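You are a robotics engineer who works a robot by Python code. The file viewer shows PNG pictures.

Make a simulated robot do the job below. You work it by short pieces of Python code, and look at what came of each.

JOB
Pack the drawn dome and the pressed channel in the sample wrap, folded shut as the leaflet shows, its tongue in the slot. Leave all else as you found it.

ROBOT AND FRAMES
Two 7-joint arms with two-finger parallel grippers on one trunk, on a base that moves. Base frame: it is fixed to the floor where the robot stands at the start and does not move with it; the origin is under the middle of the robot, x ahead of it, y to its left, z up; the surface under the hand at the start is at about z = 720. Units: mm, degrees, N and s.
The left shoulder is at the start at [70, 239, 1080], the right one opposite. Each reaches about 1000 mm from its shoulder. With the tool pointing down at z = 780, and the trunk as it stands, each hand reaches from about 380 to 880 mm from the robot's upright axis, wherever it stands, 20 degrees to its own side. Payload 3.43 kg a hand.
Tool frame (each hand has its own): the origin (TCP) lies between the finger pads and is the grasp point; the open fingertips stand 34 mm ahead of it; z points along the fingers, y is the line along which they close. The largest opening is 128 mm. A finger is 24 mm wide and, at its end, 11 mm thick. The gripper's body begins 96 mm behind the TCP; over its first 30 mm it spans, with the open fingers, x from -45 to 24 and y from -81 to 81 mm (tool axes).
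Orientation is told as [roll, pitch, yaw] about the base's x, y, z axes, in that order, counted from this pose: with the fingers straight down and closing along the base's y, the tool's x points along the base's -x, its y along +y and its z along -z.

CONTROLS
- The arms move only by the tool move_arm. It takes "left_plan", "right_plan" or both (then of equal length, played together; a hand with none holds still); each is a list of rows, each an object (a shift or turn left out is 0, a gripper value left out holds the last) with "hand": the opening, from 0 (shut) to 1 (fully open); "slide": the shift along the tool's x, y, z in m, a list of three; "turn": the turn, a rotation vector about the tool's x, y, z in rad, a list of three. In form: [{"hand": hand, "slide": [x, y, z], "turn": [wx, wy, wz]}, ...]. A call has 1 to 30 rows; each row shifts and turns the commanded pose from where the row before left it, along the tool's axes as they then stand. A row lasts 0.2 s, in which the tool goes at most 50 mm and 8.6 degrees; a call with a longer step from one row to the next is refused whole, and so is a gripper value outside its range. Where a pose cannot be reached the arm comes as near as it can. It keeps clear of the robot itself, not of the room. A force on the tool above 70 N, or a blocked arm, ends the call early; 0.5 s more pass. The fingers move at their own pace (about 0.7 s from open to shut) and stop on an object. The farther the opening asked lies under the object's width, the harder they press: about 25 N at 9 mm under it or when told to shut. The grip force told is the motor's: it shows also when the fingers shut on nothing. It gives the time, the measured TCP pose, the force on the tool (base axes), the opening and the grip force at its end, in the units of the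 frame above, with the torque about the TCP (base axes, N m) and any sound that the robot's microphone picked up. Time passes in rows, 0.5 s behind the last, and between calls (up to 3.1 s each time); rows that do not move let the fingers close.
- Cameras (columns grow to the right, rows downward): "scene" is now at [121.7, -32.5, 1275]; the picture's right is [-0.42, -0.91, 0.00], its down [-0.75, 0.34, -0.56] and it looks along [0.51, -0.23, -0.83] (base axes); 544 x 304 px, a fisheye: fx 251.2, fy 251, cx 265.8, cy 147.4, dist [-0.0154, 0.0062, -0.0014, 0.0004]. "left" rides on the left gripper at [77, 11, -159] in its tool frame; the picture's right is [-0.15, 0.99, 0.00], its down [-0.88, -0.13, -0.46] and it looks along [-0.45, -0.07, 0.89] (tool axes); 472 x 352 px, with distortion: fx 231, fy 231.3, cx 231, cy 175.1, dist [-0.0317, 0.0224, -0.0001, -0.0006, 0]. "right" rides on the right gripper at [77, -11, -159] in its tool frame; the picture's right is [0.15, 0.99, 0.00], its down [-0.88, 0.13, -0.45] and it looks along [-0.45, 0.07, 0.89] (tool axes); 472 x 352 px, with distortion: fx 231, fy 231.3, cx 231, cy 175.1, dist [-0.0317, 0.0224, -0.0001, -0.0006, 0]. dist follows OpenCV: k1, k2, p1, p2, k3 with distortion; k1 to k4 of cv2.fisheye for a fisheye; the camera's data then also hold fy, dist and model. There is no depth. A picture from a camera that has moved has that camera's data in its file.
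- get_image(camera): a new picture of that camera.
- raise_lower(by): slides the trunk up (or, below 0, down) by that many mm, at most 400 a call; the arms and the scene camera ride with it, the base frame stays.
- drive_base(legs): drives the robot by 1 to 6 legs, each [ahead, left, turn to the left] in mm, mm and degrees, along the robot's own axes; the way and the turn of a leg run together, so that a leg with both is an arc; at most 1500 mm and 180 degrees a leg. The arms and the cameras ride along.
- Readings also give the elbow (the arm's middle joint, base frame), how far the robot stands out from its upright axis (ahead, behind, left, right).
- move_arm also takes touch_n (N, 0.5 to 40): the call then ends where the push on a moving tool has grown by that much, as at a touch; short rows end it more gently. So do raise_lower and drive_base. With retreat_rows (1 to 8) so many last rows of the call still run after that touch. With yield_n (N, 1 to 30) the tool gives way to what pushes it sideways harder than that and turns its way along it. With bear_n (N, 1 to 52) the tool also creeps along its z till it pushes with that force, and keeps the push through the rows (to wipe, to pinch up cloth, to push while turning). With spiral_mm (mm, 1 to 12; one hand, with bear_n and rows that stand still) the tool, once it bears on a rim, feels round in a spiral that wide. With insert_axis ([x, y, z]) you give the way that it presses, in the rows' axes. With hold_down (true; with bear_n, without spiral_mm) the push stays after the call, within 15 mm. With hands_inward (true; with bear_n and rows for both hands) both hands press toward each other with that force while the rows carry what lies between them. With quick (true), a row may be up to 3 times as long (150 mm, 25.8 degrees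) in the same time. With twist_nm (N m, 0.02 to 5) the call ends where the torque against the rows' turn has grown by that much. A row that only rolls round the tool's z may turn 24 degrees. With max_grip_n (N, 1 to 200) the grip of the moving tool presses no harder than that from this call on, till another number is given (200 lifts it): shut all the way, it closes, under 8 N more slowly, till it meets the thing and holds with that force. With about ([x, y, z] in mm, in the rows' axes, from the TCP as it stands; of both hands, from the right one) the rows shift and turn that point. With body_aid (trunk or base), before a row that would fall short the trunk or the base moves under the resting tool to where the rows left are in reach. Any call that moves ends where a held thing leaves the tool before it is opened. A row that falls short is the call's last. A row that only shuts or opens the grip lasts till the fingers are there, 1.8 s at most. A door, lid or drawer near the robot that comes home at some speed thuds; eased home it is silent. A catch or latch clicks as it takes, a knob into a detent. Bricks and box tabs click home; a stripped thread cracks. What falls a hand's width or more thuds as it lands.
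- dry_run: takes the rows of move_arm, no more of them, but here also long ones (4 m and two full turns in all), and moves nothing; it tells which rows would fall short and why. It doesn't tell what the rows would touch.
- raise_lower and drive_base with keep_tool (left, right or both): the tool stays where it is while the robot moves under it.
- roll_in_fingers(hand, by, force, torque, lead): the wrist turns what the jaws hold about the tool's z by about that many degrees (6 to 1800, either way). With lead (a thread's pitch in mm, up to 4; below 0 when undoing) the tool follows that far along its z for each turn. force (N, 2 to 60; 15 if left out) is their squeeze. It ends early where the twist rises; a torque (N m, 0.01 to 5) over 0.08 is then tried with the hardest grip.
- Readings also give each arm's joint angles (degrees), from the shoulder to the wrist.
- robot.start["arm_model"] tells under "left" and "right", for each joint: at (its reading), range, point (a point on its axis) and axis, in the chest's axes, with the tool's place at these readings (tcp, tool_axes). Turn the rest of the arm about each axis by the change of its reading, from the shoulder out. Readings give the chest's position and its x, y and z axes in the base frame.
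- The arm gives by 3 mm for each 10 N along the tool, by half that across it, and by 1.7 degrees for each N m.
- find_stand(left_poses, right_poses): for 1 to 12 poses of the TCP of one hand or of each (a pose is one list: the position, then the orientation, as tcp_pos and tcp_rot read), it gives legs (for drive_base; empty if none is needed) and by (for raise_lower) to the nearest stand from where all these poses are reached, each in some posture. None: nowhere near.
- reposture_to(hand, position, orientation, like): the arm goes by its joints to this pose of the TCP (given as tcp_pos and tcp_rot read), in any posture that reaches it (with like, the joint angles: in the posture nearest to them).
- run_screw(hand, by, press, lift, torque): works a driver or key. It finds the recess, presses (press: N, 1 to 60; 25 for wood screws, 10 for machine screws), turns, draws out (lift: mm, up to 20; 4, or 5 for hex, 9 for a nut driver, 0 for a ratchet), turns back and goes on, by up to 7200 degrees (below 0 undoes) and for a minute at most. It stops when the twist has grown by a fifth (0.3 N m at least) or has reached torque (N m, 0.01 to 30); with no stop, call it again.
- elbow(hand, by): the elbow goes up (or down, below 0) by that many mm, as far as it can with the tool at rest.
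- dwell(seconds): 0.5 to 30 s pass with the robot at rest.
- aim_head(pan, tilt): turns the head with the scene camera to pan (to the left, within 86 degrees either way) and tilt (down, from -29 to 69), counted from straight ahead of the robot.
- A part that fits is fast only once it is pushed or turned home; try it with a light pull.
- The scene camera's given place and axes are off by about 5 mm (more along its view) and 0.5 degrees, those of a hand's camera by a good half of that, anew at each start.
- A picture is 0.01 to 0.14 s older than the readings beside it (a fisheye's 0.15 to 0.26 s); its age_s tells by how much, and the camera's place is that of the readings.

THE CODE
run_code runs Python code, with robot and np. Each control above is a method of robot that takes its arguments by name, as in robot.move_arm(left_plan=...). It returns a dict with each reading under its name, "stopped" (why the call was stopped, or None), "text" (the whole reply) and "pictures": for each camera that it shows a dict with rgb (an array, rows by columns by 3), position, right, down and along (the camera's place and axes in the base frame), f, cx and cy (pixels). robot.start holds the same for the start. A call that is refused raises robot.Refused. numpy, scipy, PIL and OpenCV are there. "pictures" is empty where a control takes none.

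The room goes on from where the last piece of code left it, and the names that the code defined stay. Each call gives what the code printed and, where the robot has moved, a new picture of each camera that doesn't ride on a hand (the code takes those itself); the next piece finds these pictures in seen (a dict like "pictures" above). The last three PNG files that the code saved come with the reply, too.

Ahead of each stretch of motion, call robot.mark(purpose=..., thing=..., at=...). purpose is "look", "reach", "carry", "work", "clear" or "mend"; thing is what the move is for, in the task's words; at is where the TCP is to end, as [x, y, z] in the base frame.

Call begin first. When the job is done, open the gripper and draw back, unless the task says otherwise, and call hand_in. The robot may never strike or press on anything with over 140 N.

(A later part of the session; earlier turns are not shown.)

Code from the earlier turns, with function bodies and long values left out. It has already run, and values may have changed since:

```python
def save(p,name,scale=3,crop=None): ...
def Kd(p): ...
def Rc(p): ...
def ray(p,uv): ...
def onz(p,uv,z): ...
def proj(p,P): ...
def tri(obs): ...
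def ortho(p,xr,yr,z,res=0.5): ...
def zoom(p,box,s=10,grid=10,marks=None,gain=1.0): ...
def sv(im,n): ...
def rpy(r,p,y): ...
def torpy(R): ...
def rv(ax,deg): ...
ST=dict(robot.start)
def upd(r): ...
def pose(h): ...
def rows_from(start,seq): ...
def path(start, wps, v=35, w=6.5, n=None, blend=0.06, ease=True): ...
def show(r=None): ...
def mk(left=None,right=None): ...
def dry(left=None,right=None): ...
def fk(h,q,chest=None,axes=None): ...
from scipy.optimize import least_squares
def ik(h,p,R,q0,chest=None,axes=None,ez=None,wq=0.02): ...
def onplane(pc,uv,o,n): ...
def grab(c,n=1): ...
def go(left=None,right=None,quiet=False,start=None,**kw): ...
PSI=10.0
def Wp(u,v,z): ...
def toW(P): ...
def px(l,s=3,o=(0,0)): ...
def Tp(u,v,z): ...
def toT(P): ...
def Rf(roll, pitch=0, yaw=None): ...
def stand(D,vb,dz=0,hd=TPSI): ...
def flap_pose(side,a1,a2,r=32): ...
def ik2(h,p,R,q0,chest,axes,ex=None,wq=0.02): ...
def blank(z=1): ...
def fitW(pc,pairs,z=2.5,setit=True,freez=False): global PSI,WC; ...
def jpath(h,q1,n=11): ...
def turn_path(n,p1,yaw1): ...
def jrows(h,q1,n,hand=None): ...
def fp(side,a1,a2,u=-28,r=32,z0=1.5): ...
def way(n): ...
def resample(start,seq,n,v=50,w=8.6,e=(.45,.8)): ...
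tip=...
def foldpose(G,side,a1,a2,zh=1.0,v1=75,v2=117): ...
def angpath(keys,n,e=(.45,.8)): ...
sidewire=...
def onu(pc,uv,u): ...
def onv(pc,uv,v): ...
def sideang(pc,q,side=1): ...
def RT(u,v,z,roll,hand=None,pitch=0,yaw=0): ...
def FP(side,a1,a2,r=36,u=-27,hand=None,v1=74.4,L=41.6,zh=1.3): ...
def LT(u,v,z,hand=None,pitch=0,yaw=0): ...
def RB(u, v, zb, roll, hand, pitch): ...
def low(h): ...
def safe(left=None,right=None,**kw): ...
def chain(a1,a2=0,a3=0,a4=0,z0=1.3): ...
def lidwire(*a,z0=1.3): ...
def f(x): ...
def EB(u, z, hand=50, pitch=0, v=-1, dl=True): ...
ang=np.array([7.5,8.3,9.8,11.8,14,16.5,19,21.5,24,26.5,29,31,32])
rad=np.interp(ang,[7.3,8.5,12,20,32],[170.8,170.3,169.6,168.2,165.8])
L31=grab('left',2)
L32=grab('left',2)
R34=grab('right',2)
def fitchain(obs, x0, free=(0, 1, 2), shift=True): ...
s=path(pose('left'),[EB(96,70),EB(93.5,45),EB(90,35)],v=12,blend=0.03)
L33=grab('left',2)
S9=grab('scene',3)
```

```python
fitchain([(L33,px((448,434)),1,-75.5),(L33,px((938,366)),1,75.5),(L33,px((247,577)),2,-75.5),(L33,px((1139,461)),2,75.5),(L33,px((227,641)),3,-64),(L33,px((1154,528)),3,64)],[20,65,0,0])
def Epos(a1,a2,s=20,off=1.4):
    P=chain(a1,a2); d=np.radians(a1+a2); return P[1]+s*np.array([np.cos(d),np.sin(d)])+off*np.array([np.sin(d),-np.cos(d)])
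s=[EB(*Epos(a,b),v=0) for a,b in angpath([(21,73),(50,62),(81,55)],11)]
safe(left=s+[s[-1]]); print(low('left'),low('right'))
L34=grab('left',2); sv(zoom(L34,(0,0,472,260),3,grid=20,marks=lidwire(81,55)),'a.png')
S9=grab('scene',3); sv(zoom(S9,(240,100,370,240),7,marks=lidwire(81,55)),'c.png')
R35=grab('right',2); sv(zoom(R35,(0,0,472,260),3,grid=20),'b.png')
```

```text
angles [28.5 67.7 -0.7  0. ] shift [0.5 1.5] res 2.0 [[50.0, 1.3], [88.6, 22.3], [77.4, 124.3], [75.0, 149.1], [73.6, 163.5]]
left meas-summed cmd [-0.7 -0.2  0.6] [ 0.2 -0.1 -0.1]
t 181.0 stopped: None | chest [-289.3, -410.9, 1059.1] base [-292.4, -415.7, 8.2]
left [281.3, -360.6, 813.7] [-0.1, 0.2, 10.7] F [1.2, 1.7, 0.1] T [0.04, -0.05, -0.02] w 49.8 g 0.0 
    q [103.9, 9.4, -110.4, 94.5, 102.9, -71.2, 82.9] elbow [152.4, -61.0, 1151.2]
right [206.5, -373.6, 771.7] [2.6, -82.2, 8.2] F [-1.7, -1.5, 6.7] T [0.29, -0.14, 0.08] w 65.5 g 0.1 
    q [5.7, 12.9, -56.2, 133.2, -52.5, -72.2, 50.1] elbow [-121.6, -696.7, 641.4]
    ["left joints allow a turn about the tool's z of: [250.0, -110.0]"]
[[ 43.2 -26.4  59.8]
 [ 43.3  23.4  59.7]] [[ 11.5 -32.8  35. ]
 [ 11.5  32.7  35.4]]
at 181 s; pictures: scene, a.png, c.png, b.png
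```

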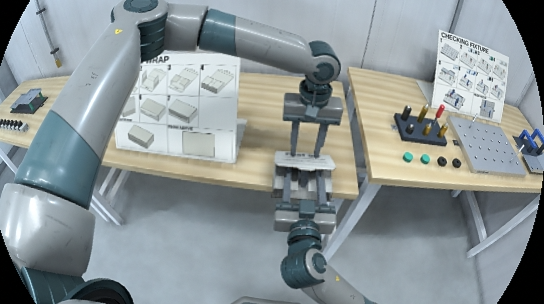

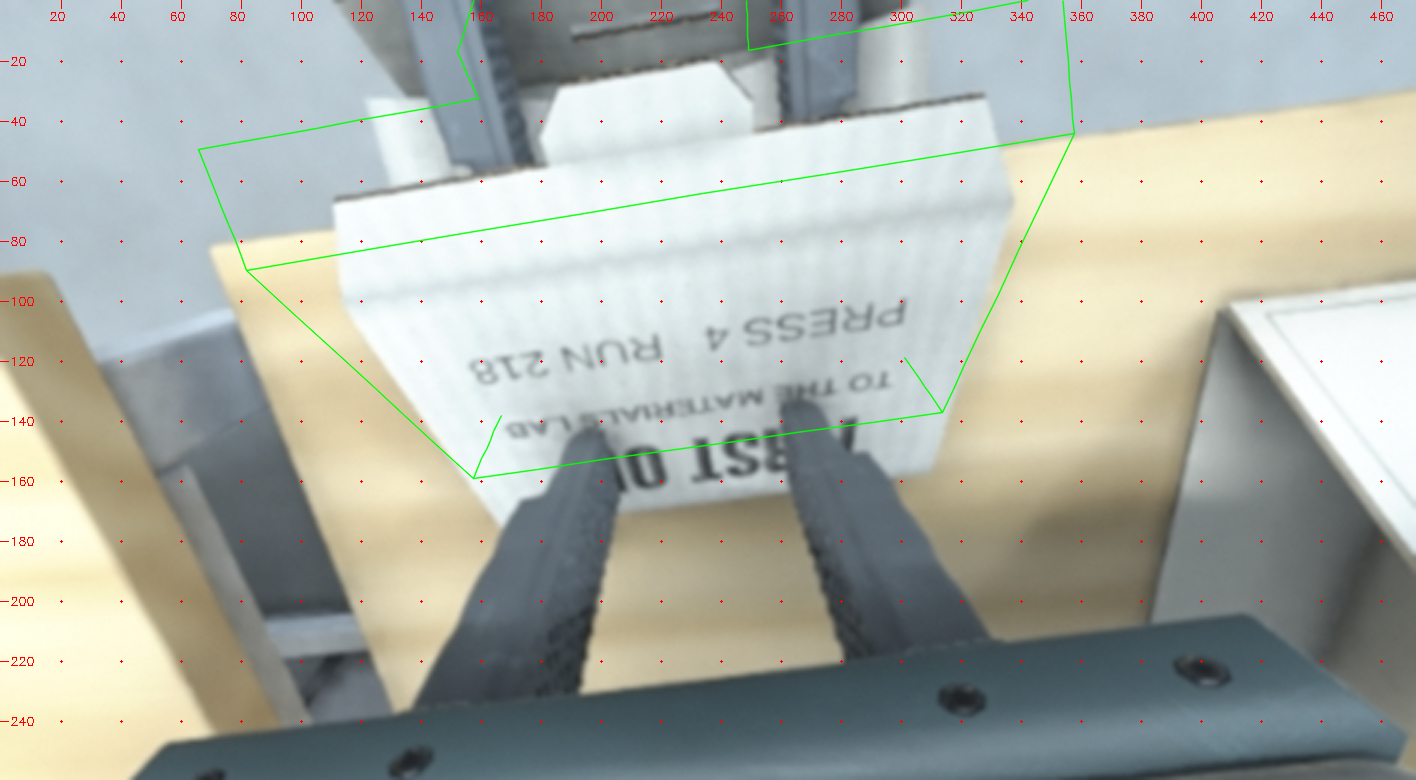

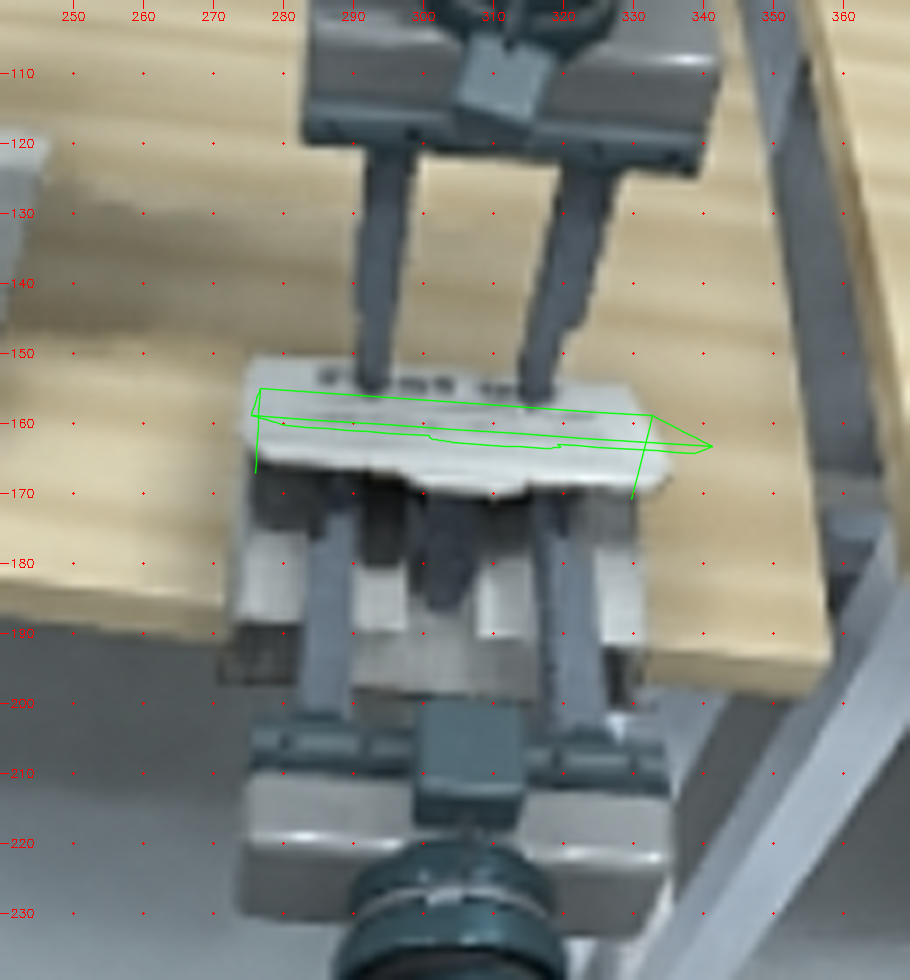

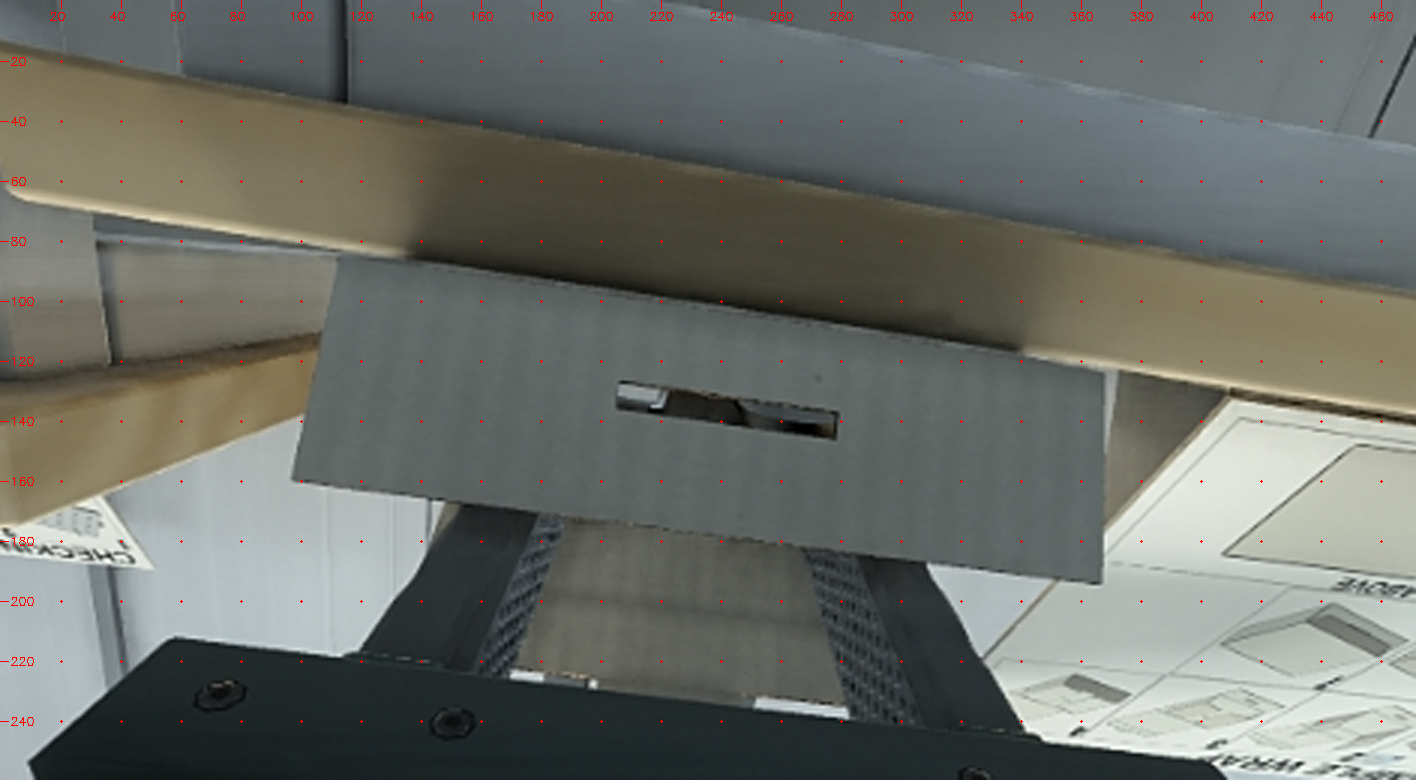

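```python
a,_=fitchain([(L34,px((935,470)),1,75.5),(L34,px((343,304)),2,-75.5),(L34,px((1014,201)),2,75.5),(L34,px((334,200)),3,-64),(L34,px((985,95)),3,64)],[45,100,0,0])
H2=chain(*a)[1]
robot.mark(purpose='mend',thing='back wall of the wrap',at=list(map(float,EB(51,38)[0])))
s=path(pose('left'),[EB(H2[0]-10,H2[1]+22,v=0),EB(H2[0]+4,H2[1]+8,v=0),EB(H2[0]+5,H2[1]-8,v=0)],v=11,blend=0.04)
safe(left=s+[s[-1]]); print(low('left'))
L35=grab('left',2); sv(zoom(L35,(0,0,472,260),3,grid=20),'a.png')
S9=grab('scene',3); sv(zoom(S9,(240,90,370,230),7),'c.png')
```

```text
angles [ 45.8 101.9  -1.1   0. ] shift [1.2 1.7] res 1.4 [[50.0, 1.3], [80.6, 32.8], [-6.2, 87.5], [-27.1, 101.2], [-39.2, 109.1]]
left meas-summed cmd [2.4 1.4 0.7] [ 0.4 -0.7 -0.1]
t 183.1 stopped: None | chest [-289.0, -410.9, 1060.0] base [-292.3, -415.6, 8.2]
left [326.5, -349.6, 778.8] [0.1, -0.7, 10.8] F [7.0, 1.9, 3.4] T [0.18, -0.18, -0.18] w 49.8 g 0.1 
    q [100.2, 7.8, -112.2, 85.5, 101.6, -70.3, 76.5] elbow [159.6, -75.8, 1125.7]
right [206.3, -373.5, 771.7] [2.9, -82.1, 7.9] F [-2.0, -1.6, 7.0] T [0.25, -0.11, 0.03] w 65.5 g 0.1 
    q [5.6, 12.9, -56.2, 133.1, -52.6, -72.1, 50.2] elbow [-119.2, -697.7, 639.6]
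    ["left joints allow a turn about the tool's z of: [250.0, -100.0]"]
[[ 90.3 -23.9  24.6]
 [ 90.2  25.9  24.7]]
at 184 s; pictures: scene, a.png, c.png
```

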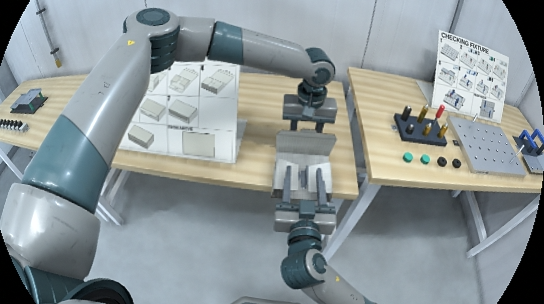

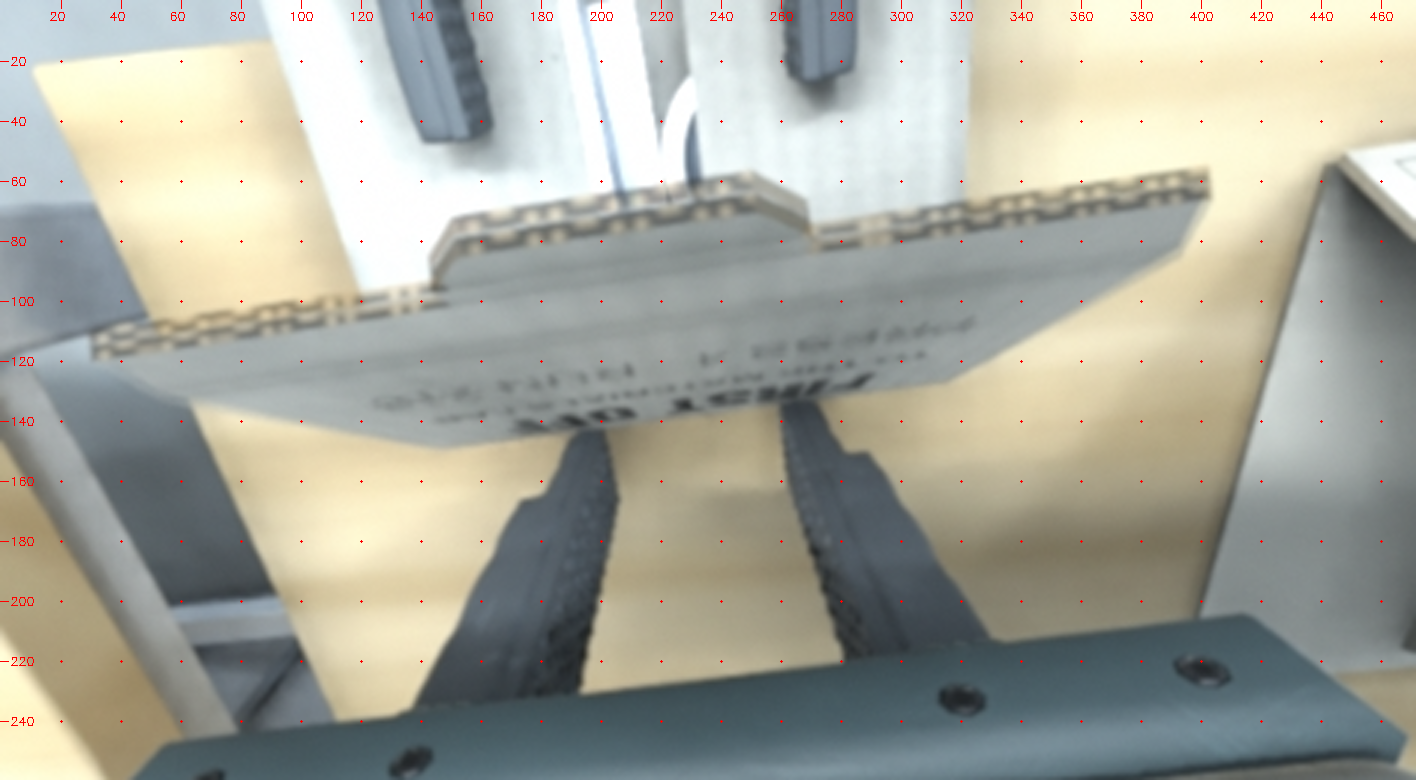

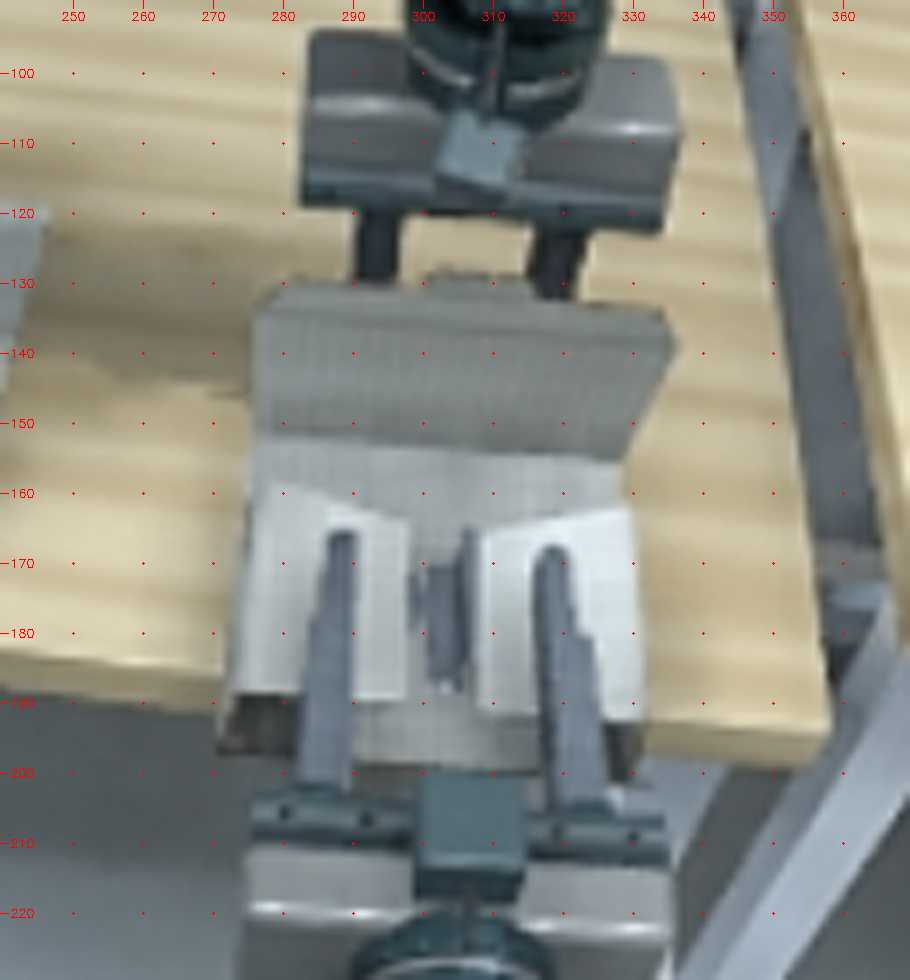

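```python
s=path(pose('left'),[EB(97,23,pitch=10,v=0),EB(98,13,pitch=24,v=0)],v=8,w=6,blend=0.05)
safe(left=s+[s[-1]]); print(low('left'),toT(ST['left_elbow']))
L36=grab('left',2); sv(zoom(L36,(0,0,472,260),3,grid=20),'a.png')
S9=grab('scene',3); sv(zoom(S9,(240,90,370,230),7),'c.png')
R36=grab('right',2); sv(zoom(R36,(0,0,472,260),3,grid=20),'b.png')
```

```text
left meas-summed cmd [-0.4  1.9 -0.2] [ 0.3 -0.1  0.1]
t 185.6 stopped: None | chest [-289.0, -411.1, 1059.9] base [-292.4, -415.7, 8.2]
left [345.5, -346.0, 758.0] [0.0, 24.6, 11.0] F [0.5, -0.1, 0.1] T [0.0, -0.01, -0.01] w 49.8 g 0.1 
    q [89.2, -0.1, -106.3, 50.7, 119.1, -92.3, 50.6] elbow [172.4, -135.7, 1045.7]
right [206.1, -373.6, 771.7] [2.7, -82.3, 8.2] F [-2.0, -1.2, 6.2] T [0.23, -0.15, 0.02] w 65.5 g 0.0 
    q [5.5, 12.9, -56.2, 133.1, -52.6, -72.1, 50.2] elbow [-119.2, -697.7, 639.6]
    ["left joints allow a turn about the tool's z of: [220.0, -130.0]"]
[[ 96.2 -24.1  12.1]
 [ 96.   25.7  12.1]] [ -6.5 246.1 325.7]
at 186 s; pictures: scene, a.png, c.png, b.png
```

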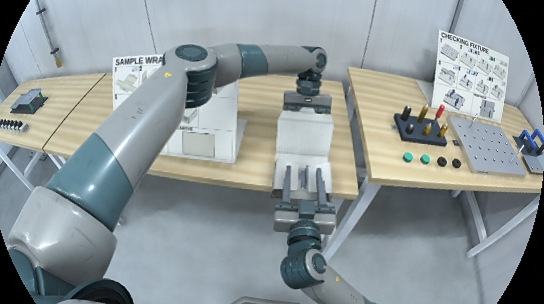

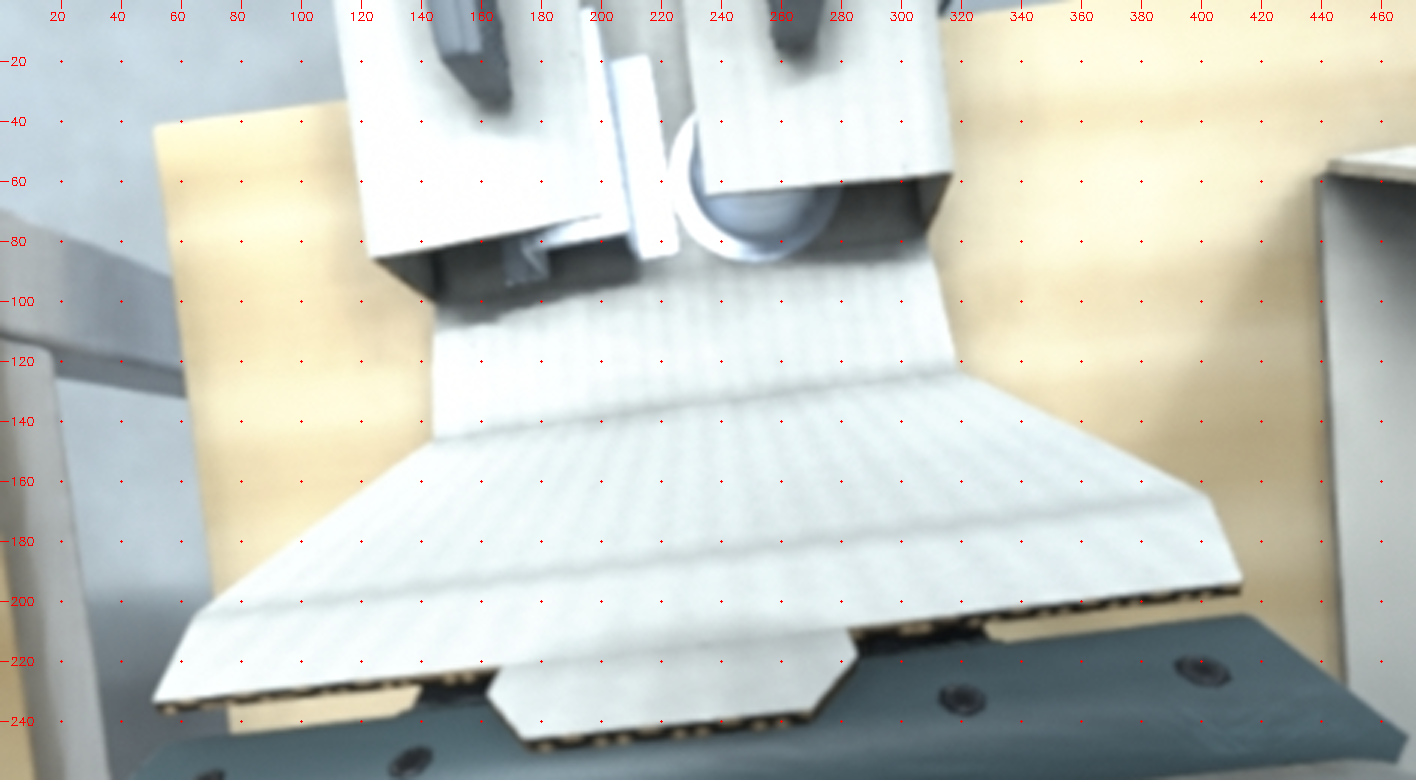

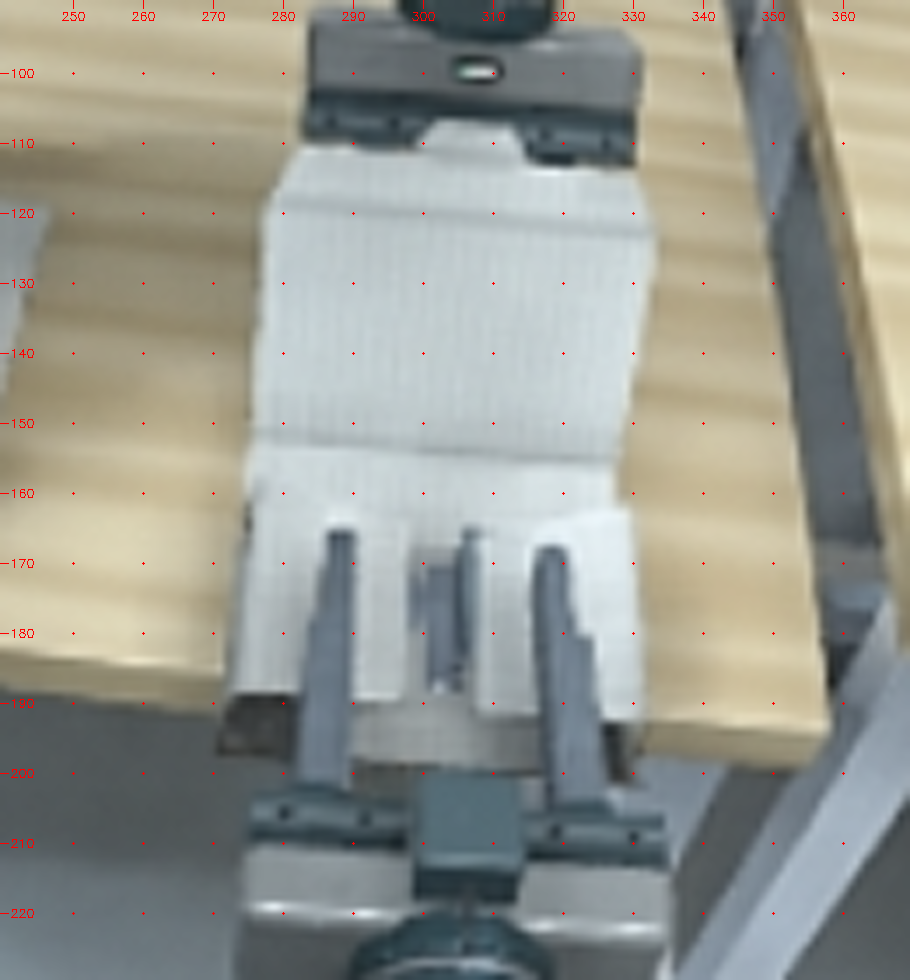

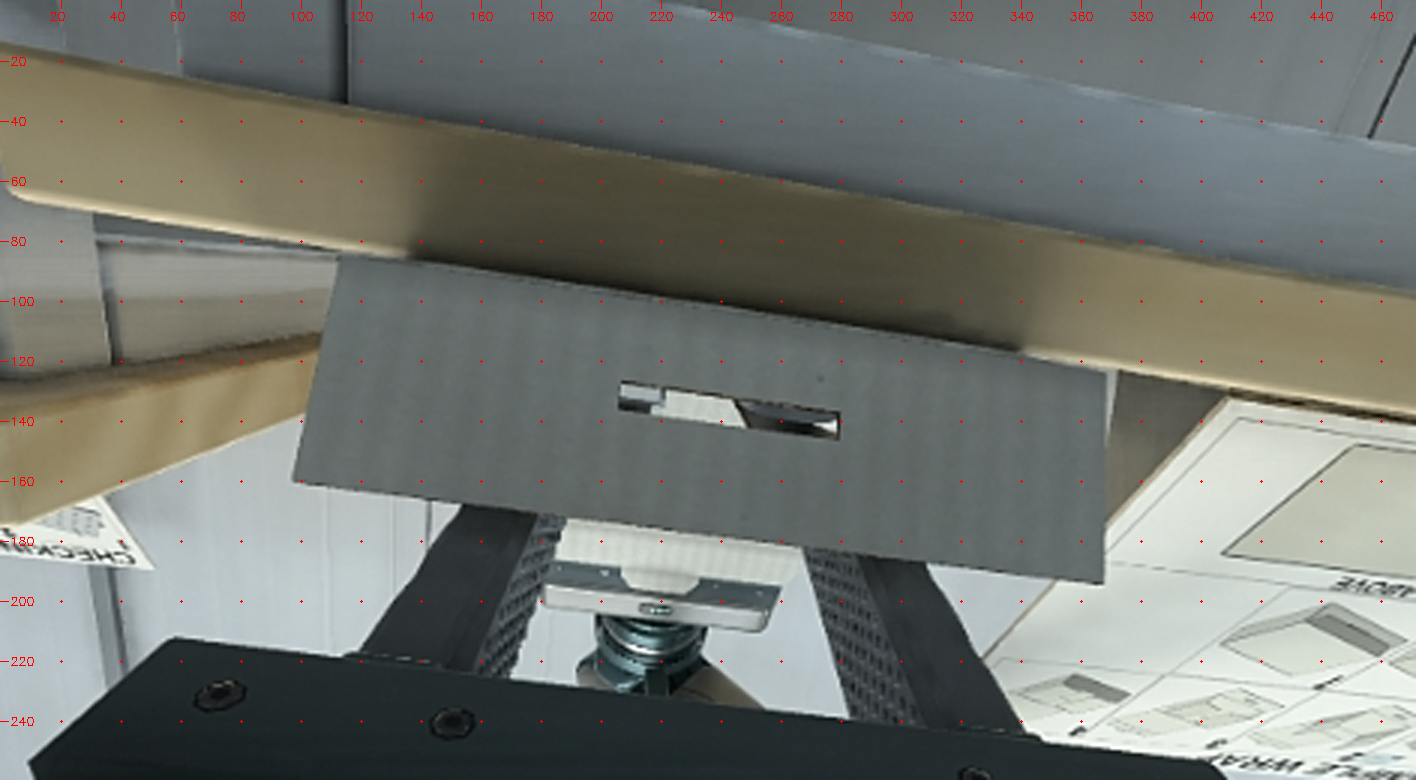

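```python
pl=grab('left',3); pr=grab('right',3); ps=grab('scene',3)
sv(zoom(pl,(0,0,472,352),3),'a.png'); sv(zoom(pr,(0,0,472,352),3),'b.png'); sv(zoom(ps,(150,60,400,260),5),'c.png')
```

```text
at 186 s; pictures: a.png, b.png, c.png
```

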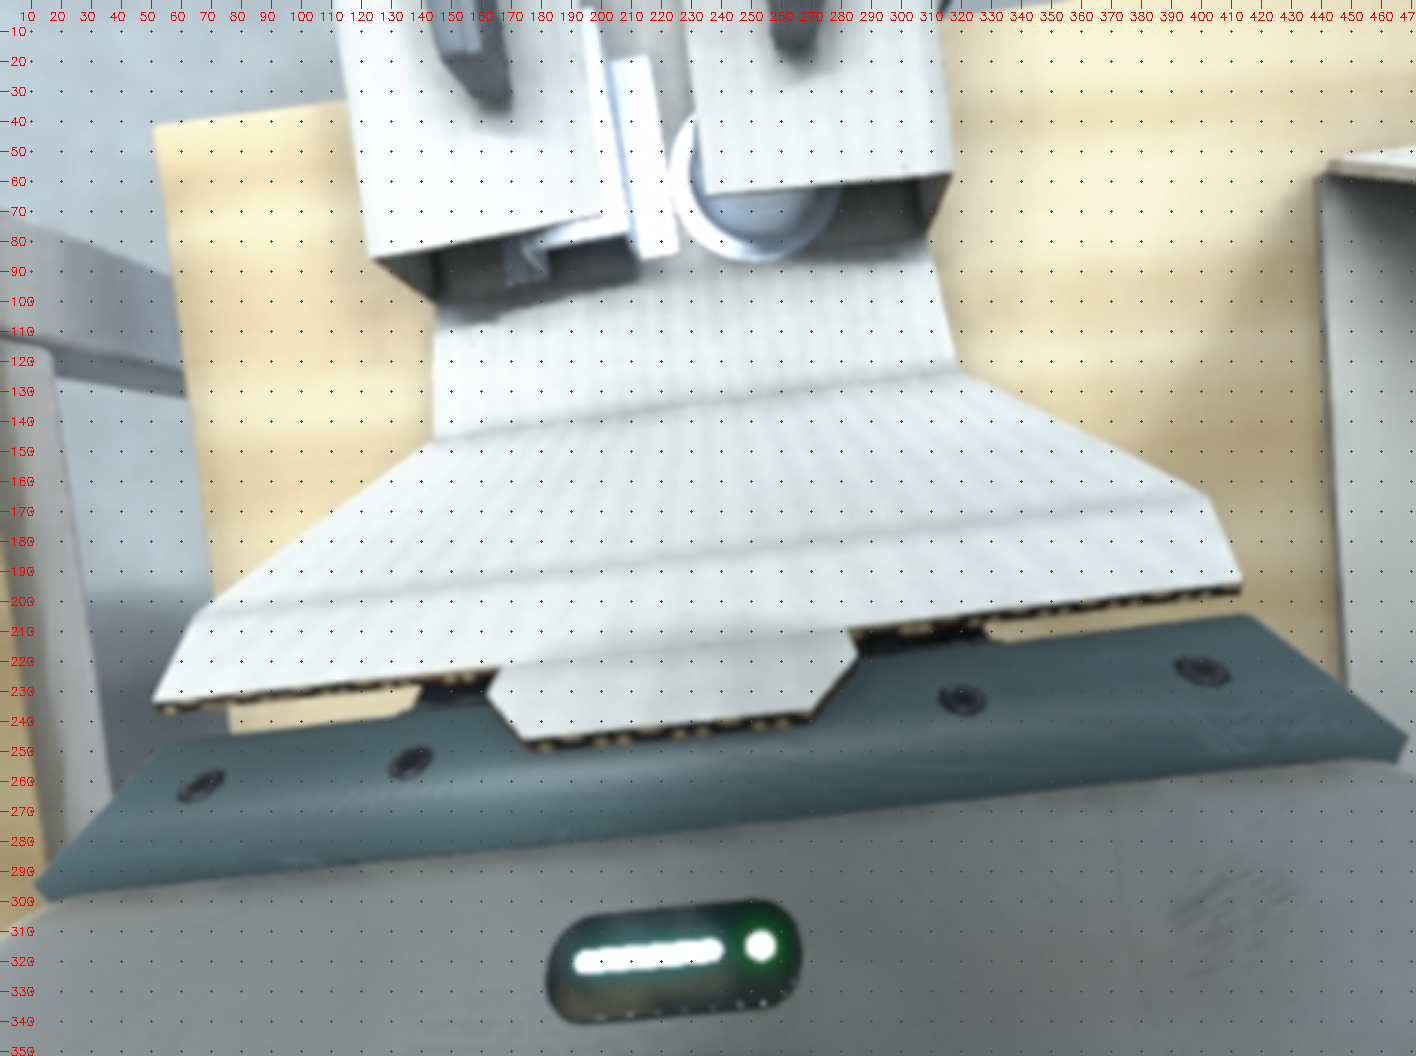

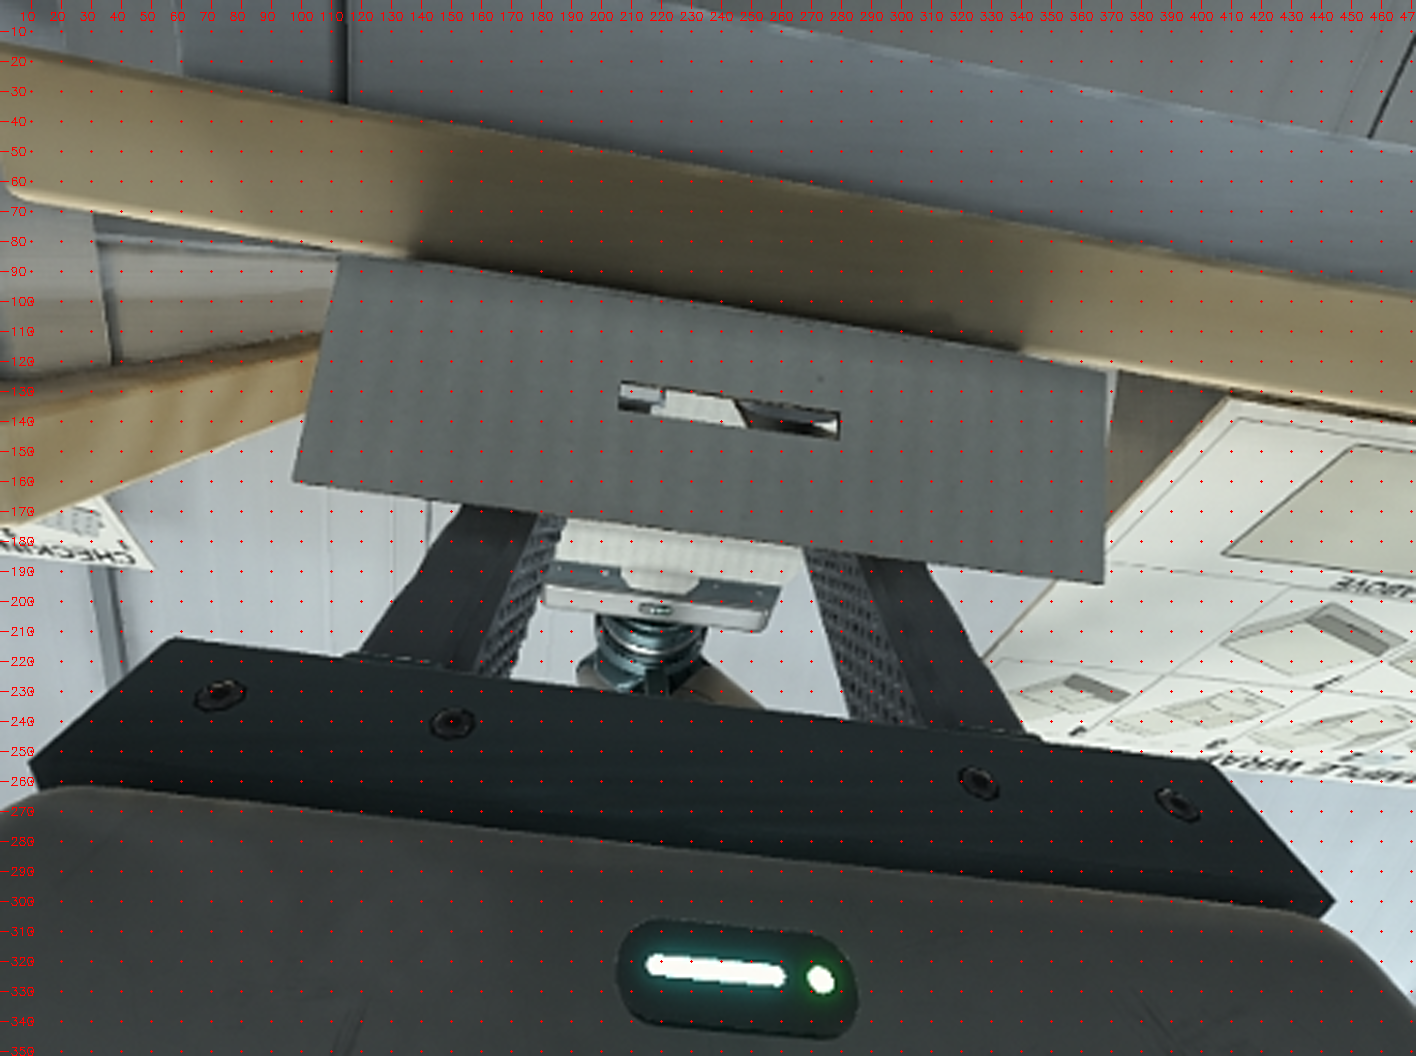

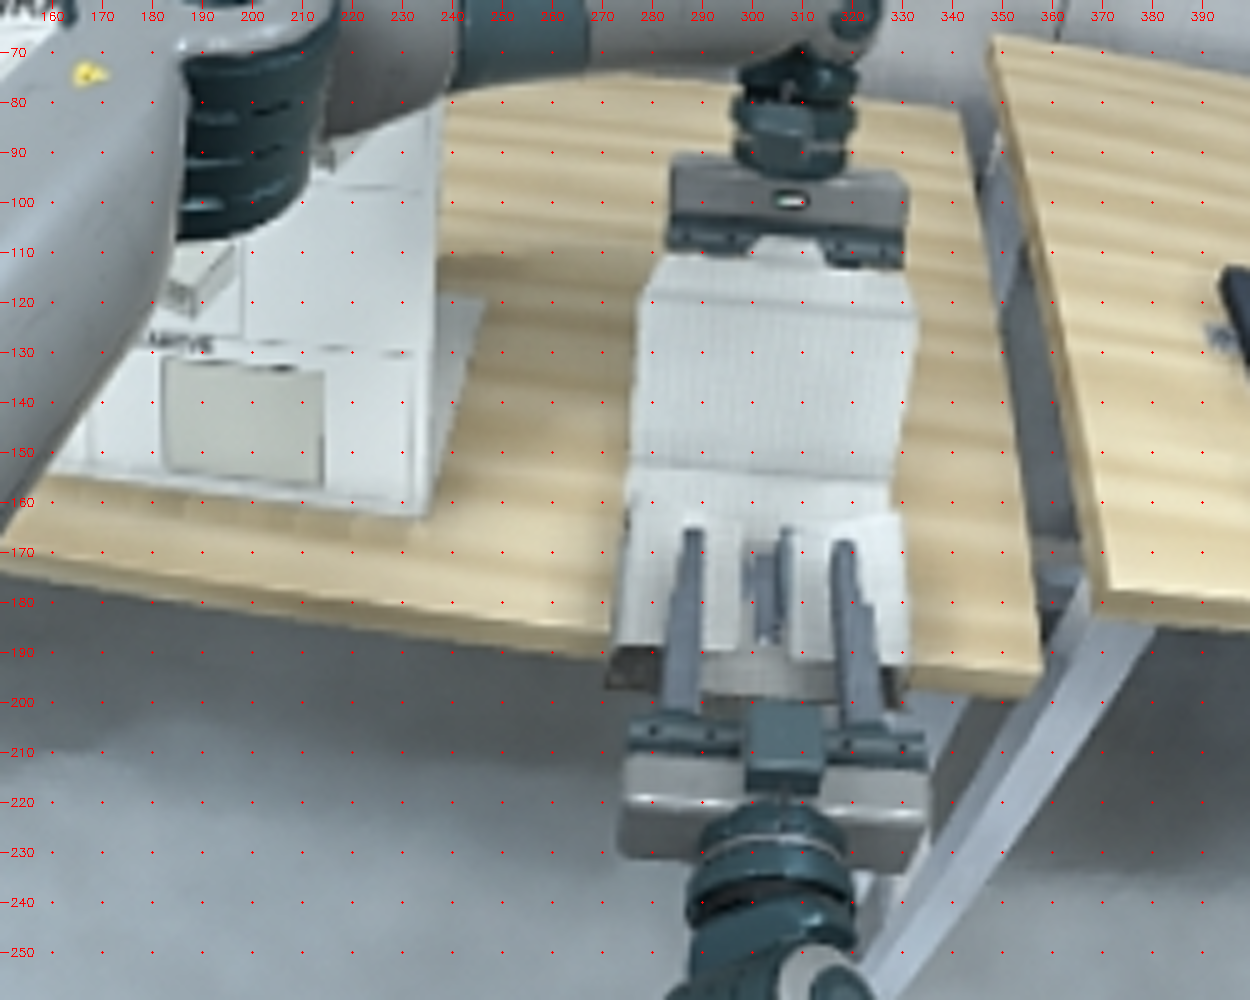

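```python
print(low('left'), low('right'))
def Ecorner(a1,p,d=7):
    a=np.radians(a1); C=np.array([50+43.9*np.cos(a)+1.0*np.sin(a),1.3+43.9*np.sin(a)-1.0*np.cos(a)]); pr_=np.radians(p)
    return C-d*np.array([np.sin(pr_),np.cos(pr_)])
wps=[]
for a1,p,d in [(20,24.6,5),(30,23,6),(42,20,7),(54,16,7),(66,11,7)]:
    e=Ecorner(a1,p,d); print(a1,e.round(1)); wps.append(EB(e[0],e[1],50,p))
robot.mark(purpose='work',thing='sample wrap back wall',at=[float(x) for x in wps[-1][0]])
r=safe(left=path(pose('left'),wps,v=5,w=3),touch_n=7)
print(low('left'), low('right'))
L37=grab('left',3); S37=grab('scene',3)
sv(zoom(L37,(0,0,472,352),3),'a.png'); sv(zoom(S37,(230,90,380,240),7),'c.png')
```

```text
[[ 96.2 -24.1  12.1]
 [ 96.   25.7  12.1]] [[ 11.2 -32.7  35.1]
 [ 11.1  32.8  35.5]]
20 [89.5 10.8]
30 [86.2 16.9]
42 [80.9 23.4]
54 [74.7 29.5]
66 [67.4 34.1]
left meas-summed cmd [ 0.9  1.2 -1.6] [ 0.3 -0.1 -0.2]
t 188.3 stopped: None | chest [-289.2, -411.0, 1059.6] base [-292.4, -415.7, 8.2]
left [312.8, -354.9, 783.9] [0.0, 11.0, 10.5] F [2.9, 1.3, 0.1] T [0.01, -0.05, -0.09] w 49.9 g 0.1 
    q [97.1, 7.0, -108.5, 77.7, 111.5, -78.3, 67.9] elbow [162.5, -80.9, 1104.0]
right [206.2, -373.8, 771.7] [2.4, -82.3, 8.5] F [-2.0, -1.1, 6.4] T [0.22, -0.13, 0.07] w 65.4 g 0.0 
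    q [5.5, 12.9, -56.2, 133.2, -52.5, -72.1, 50.0] elbow [-119.2, -697.7, 639.6]
    ["left joints allow a turn about the tool's z of: [240.0, -120.0]"]
[[ 69.  -26.6  32.8]
 [ 69.2  23.3  32.8]] [[ 11.3 -32.9  35.1]
 [ 11.2  32.5  35.4]]
at 188 s; pictures: scene, a.png, c.png
```

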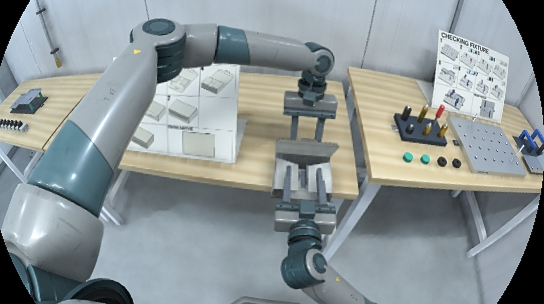

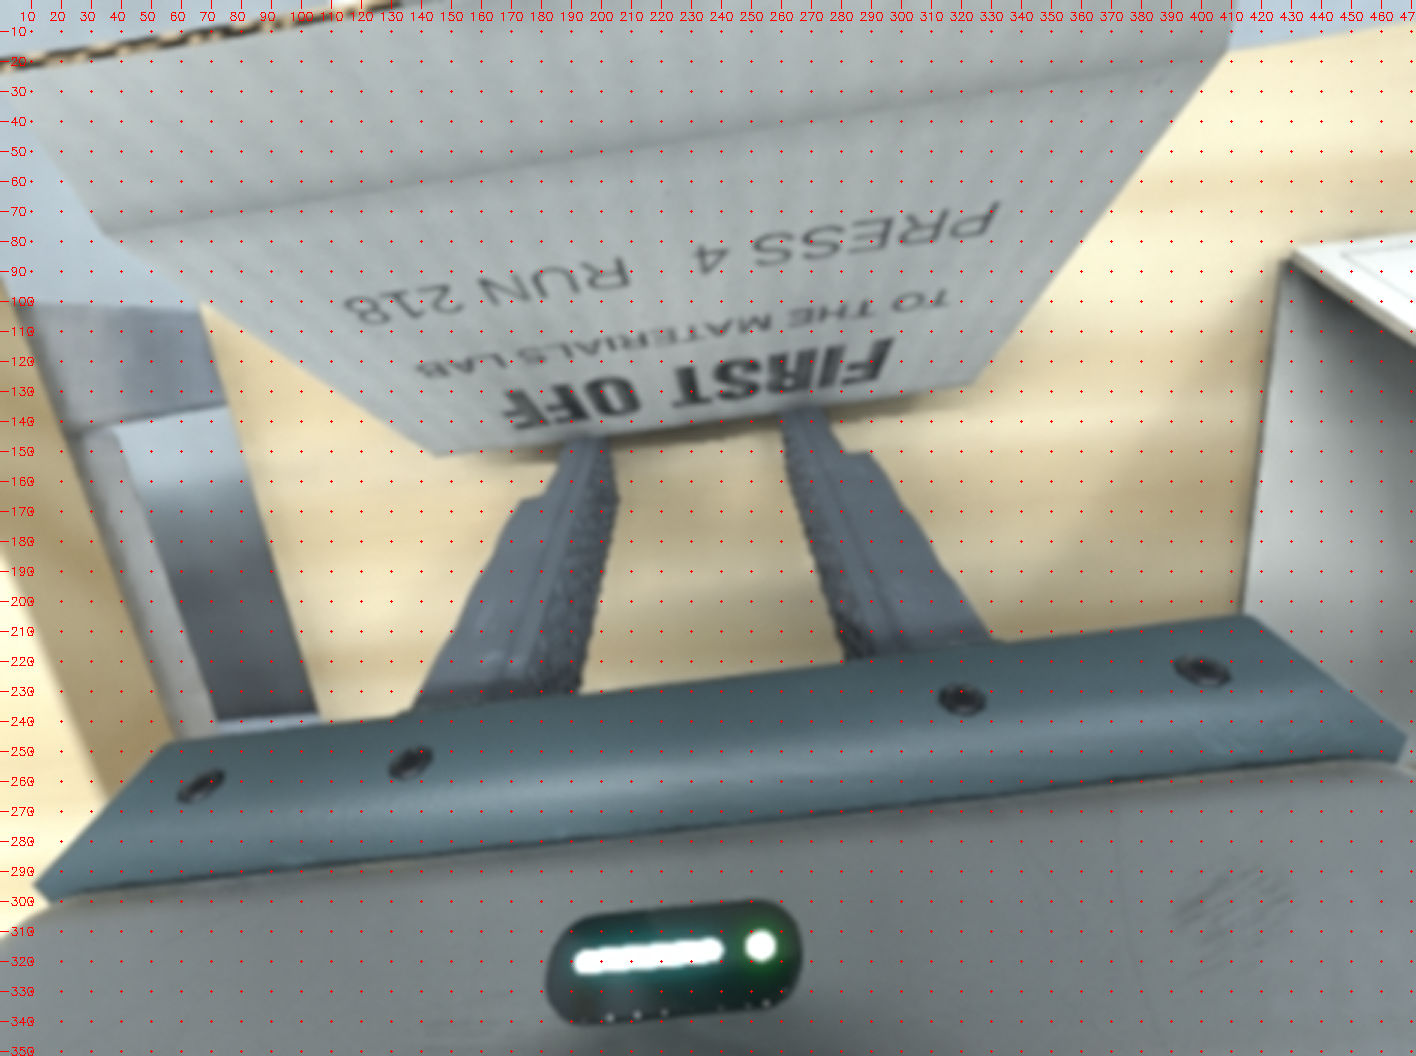

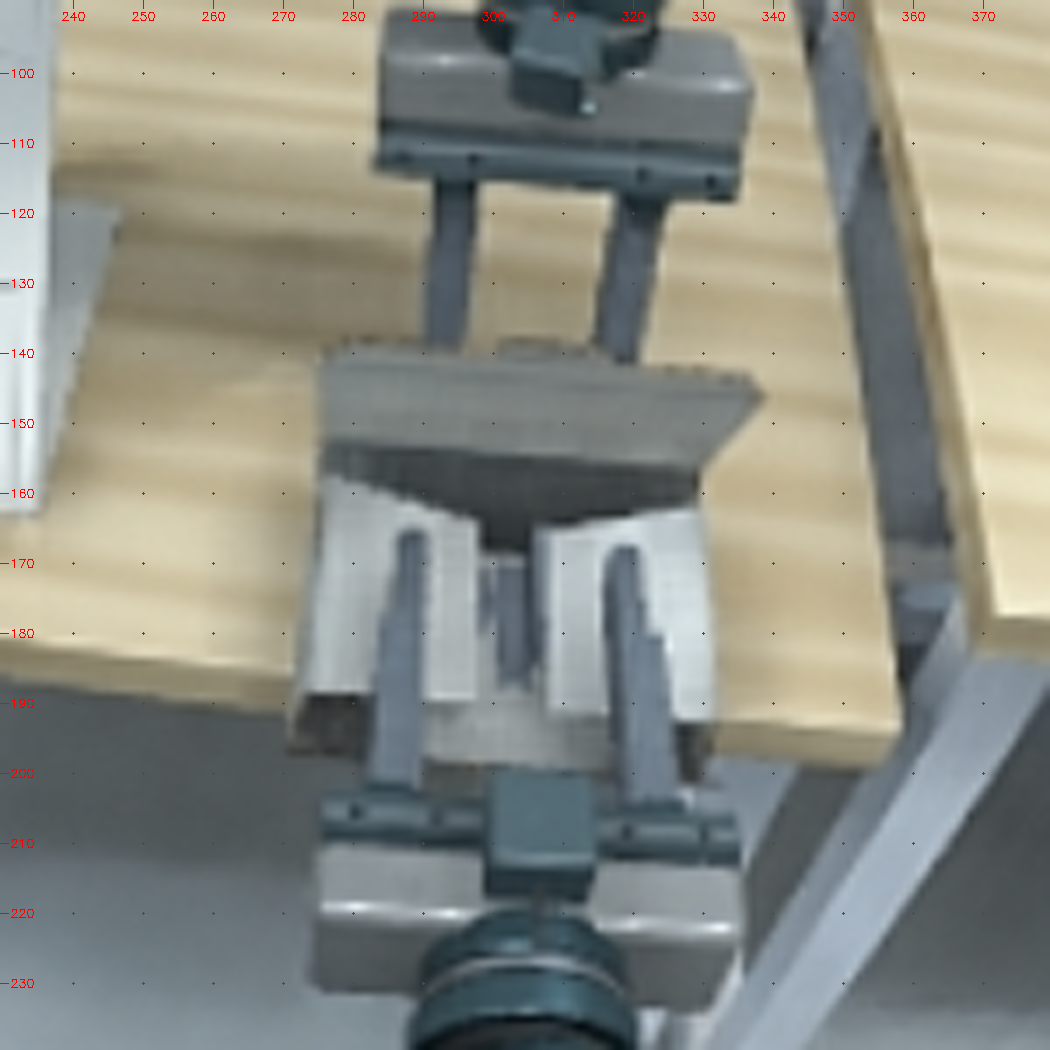

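```python
q=px([(435,456),(972,383),(105,235),(1230,50)])
obs=[(L37,q[0],1,-75.5),(L37,q[1],1,75.5),(L37,q[2],2,-75.5),(L37,q[3],2,75.5)]
a,sh=fitchain(obs,[64,50,0,0],free=(0,1))
sv(zoom(S37,(250,120,360,220),10,marks=lidwire(*a)+[[Wp(-50,75,0),Wp(50,75,0),Wp(50,-75,0),Wp(-50,-75,0),Wp(-50,75,0)]]),'c.png')
sv(zoom(ps,(250,120,360,220),10,marks=[[Wp(-50,75,0),Wp(50,75,0),Wp(50,-75,0),Wp(-50,-75,0),Wp(-50,75,0)]]),'b.png')
R37=grab('right',3); sv(zoom(R37,(0,0,472,352),3),'a.png')
```

```text
angles [72.5 45.5  0.   0. ] shift [4.2 2.1] res 2.2 [[50.0, 1.3], [63.2, 43.2], [15.0, 133.7], [3.3, 155.8], [-3.5, 168.5]]
at 188 s; pictures: c.png, b.png, a.png
```

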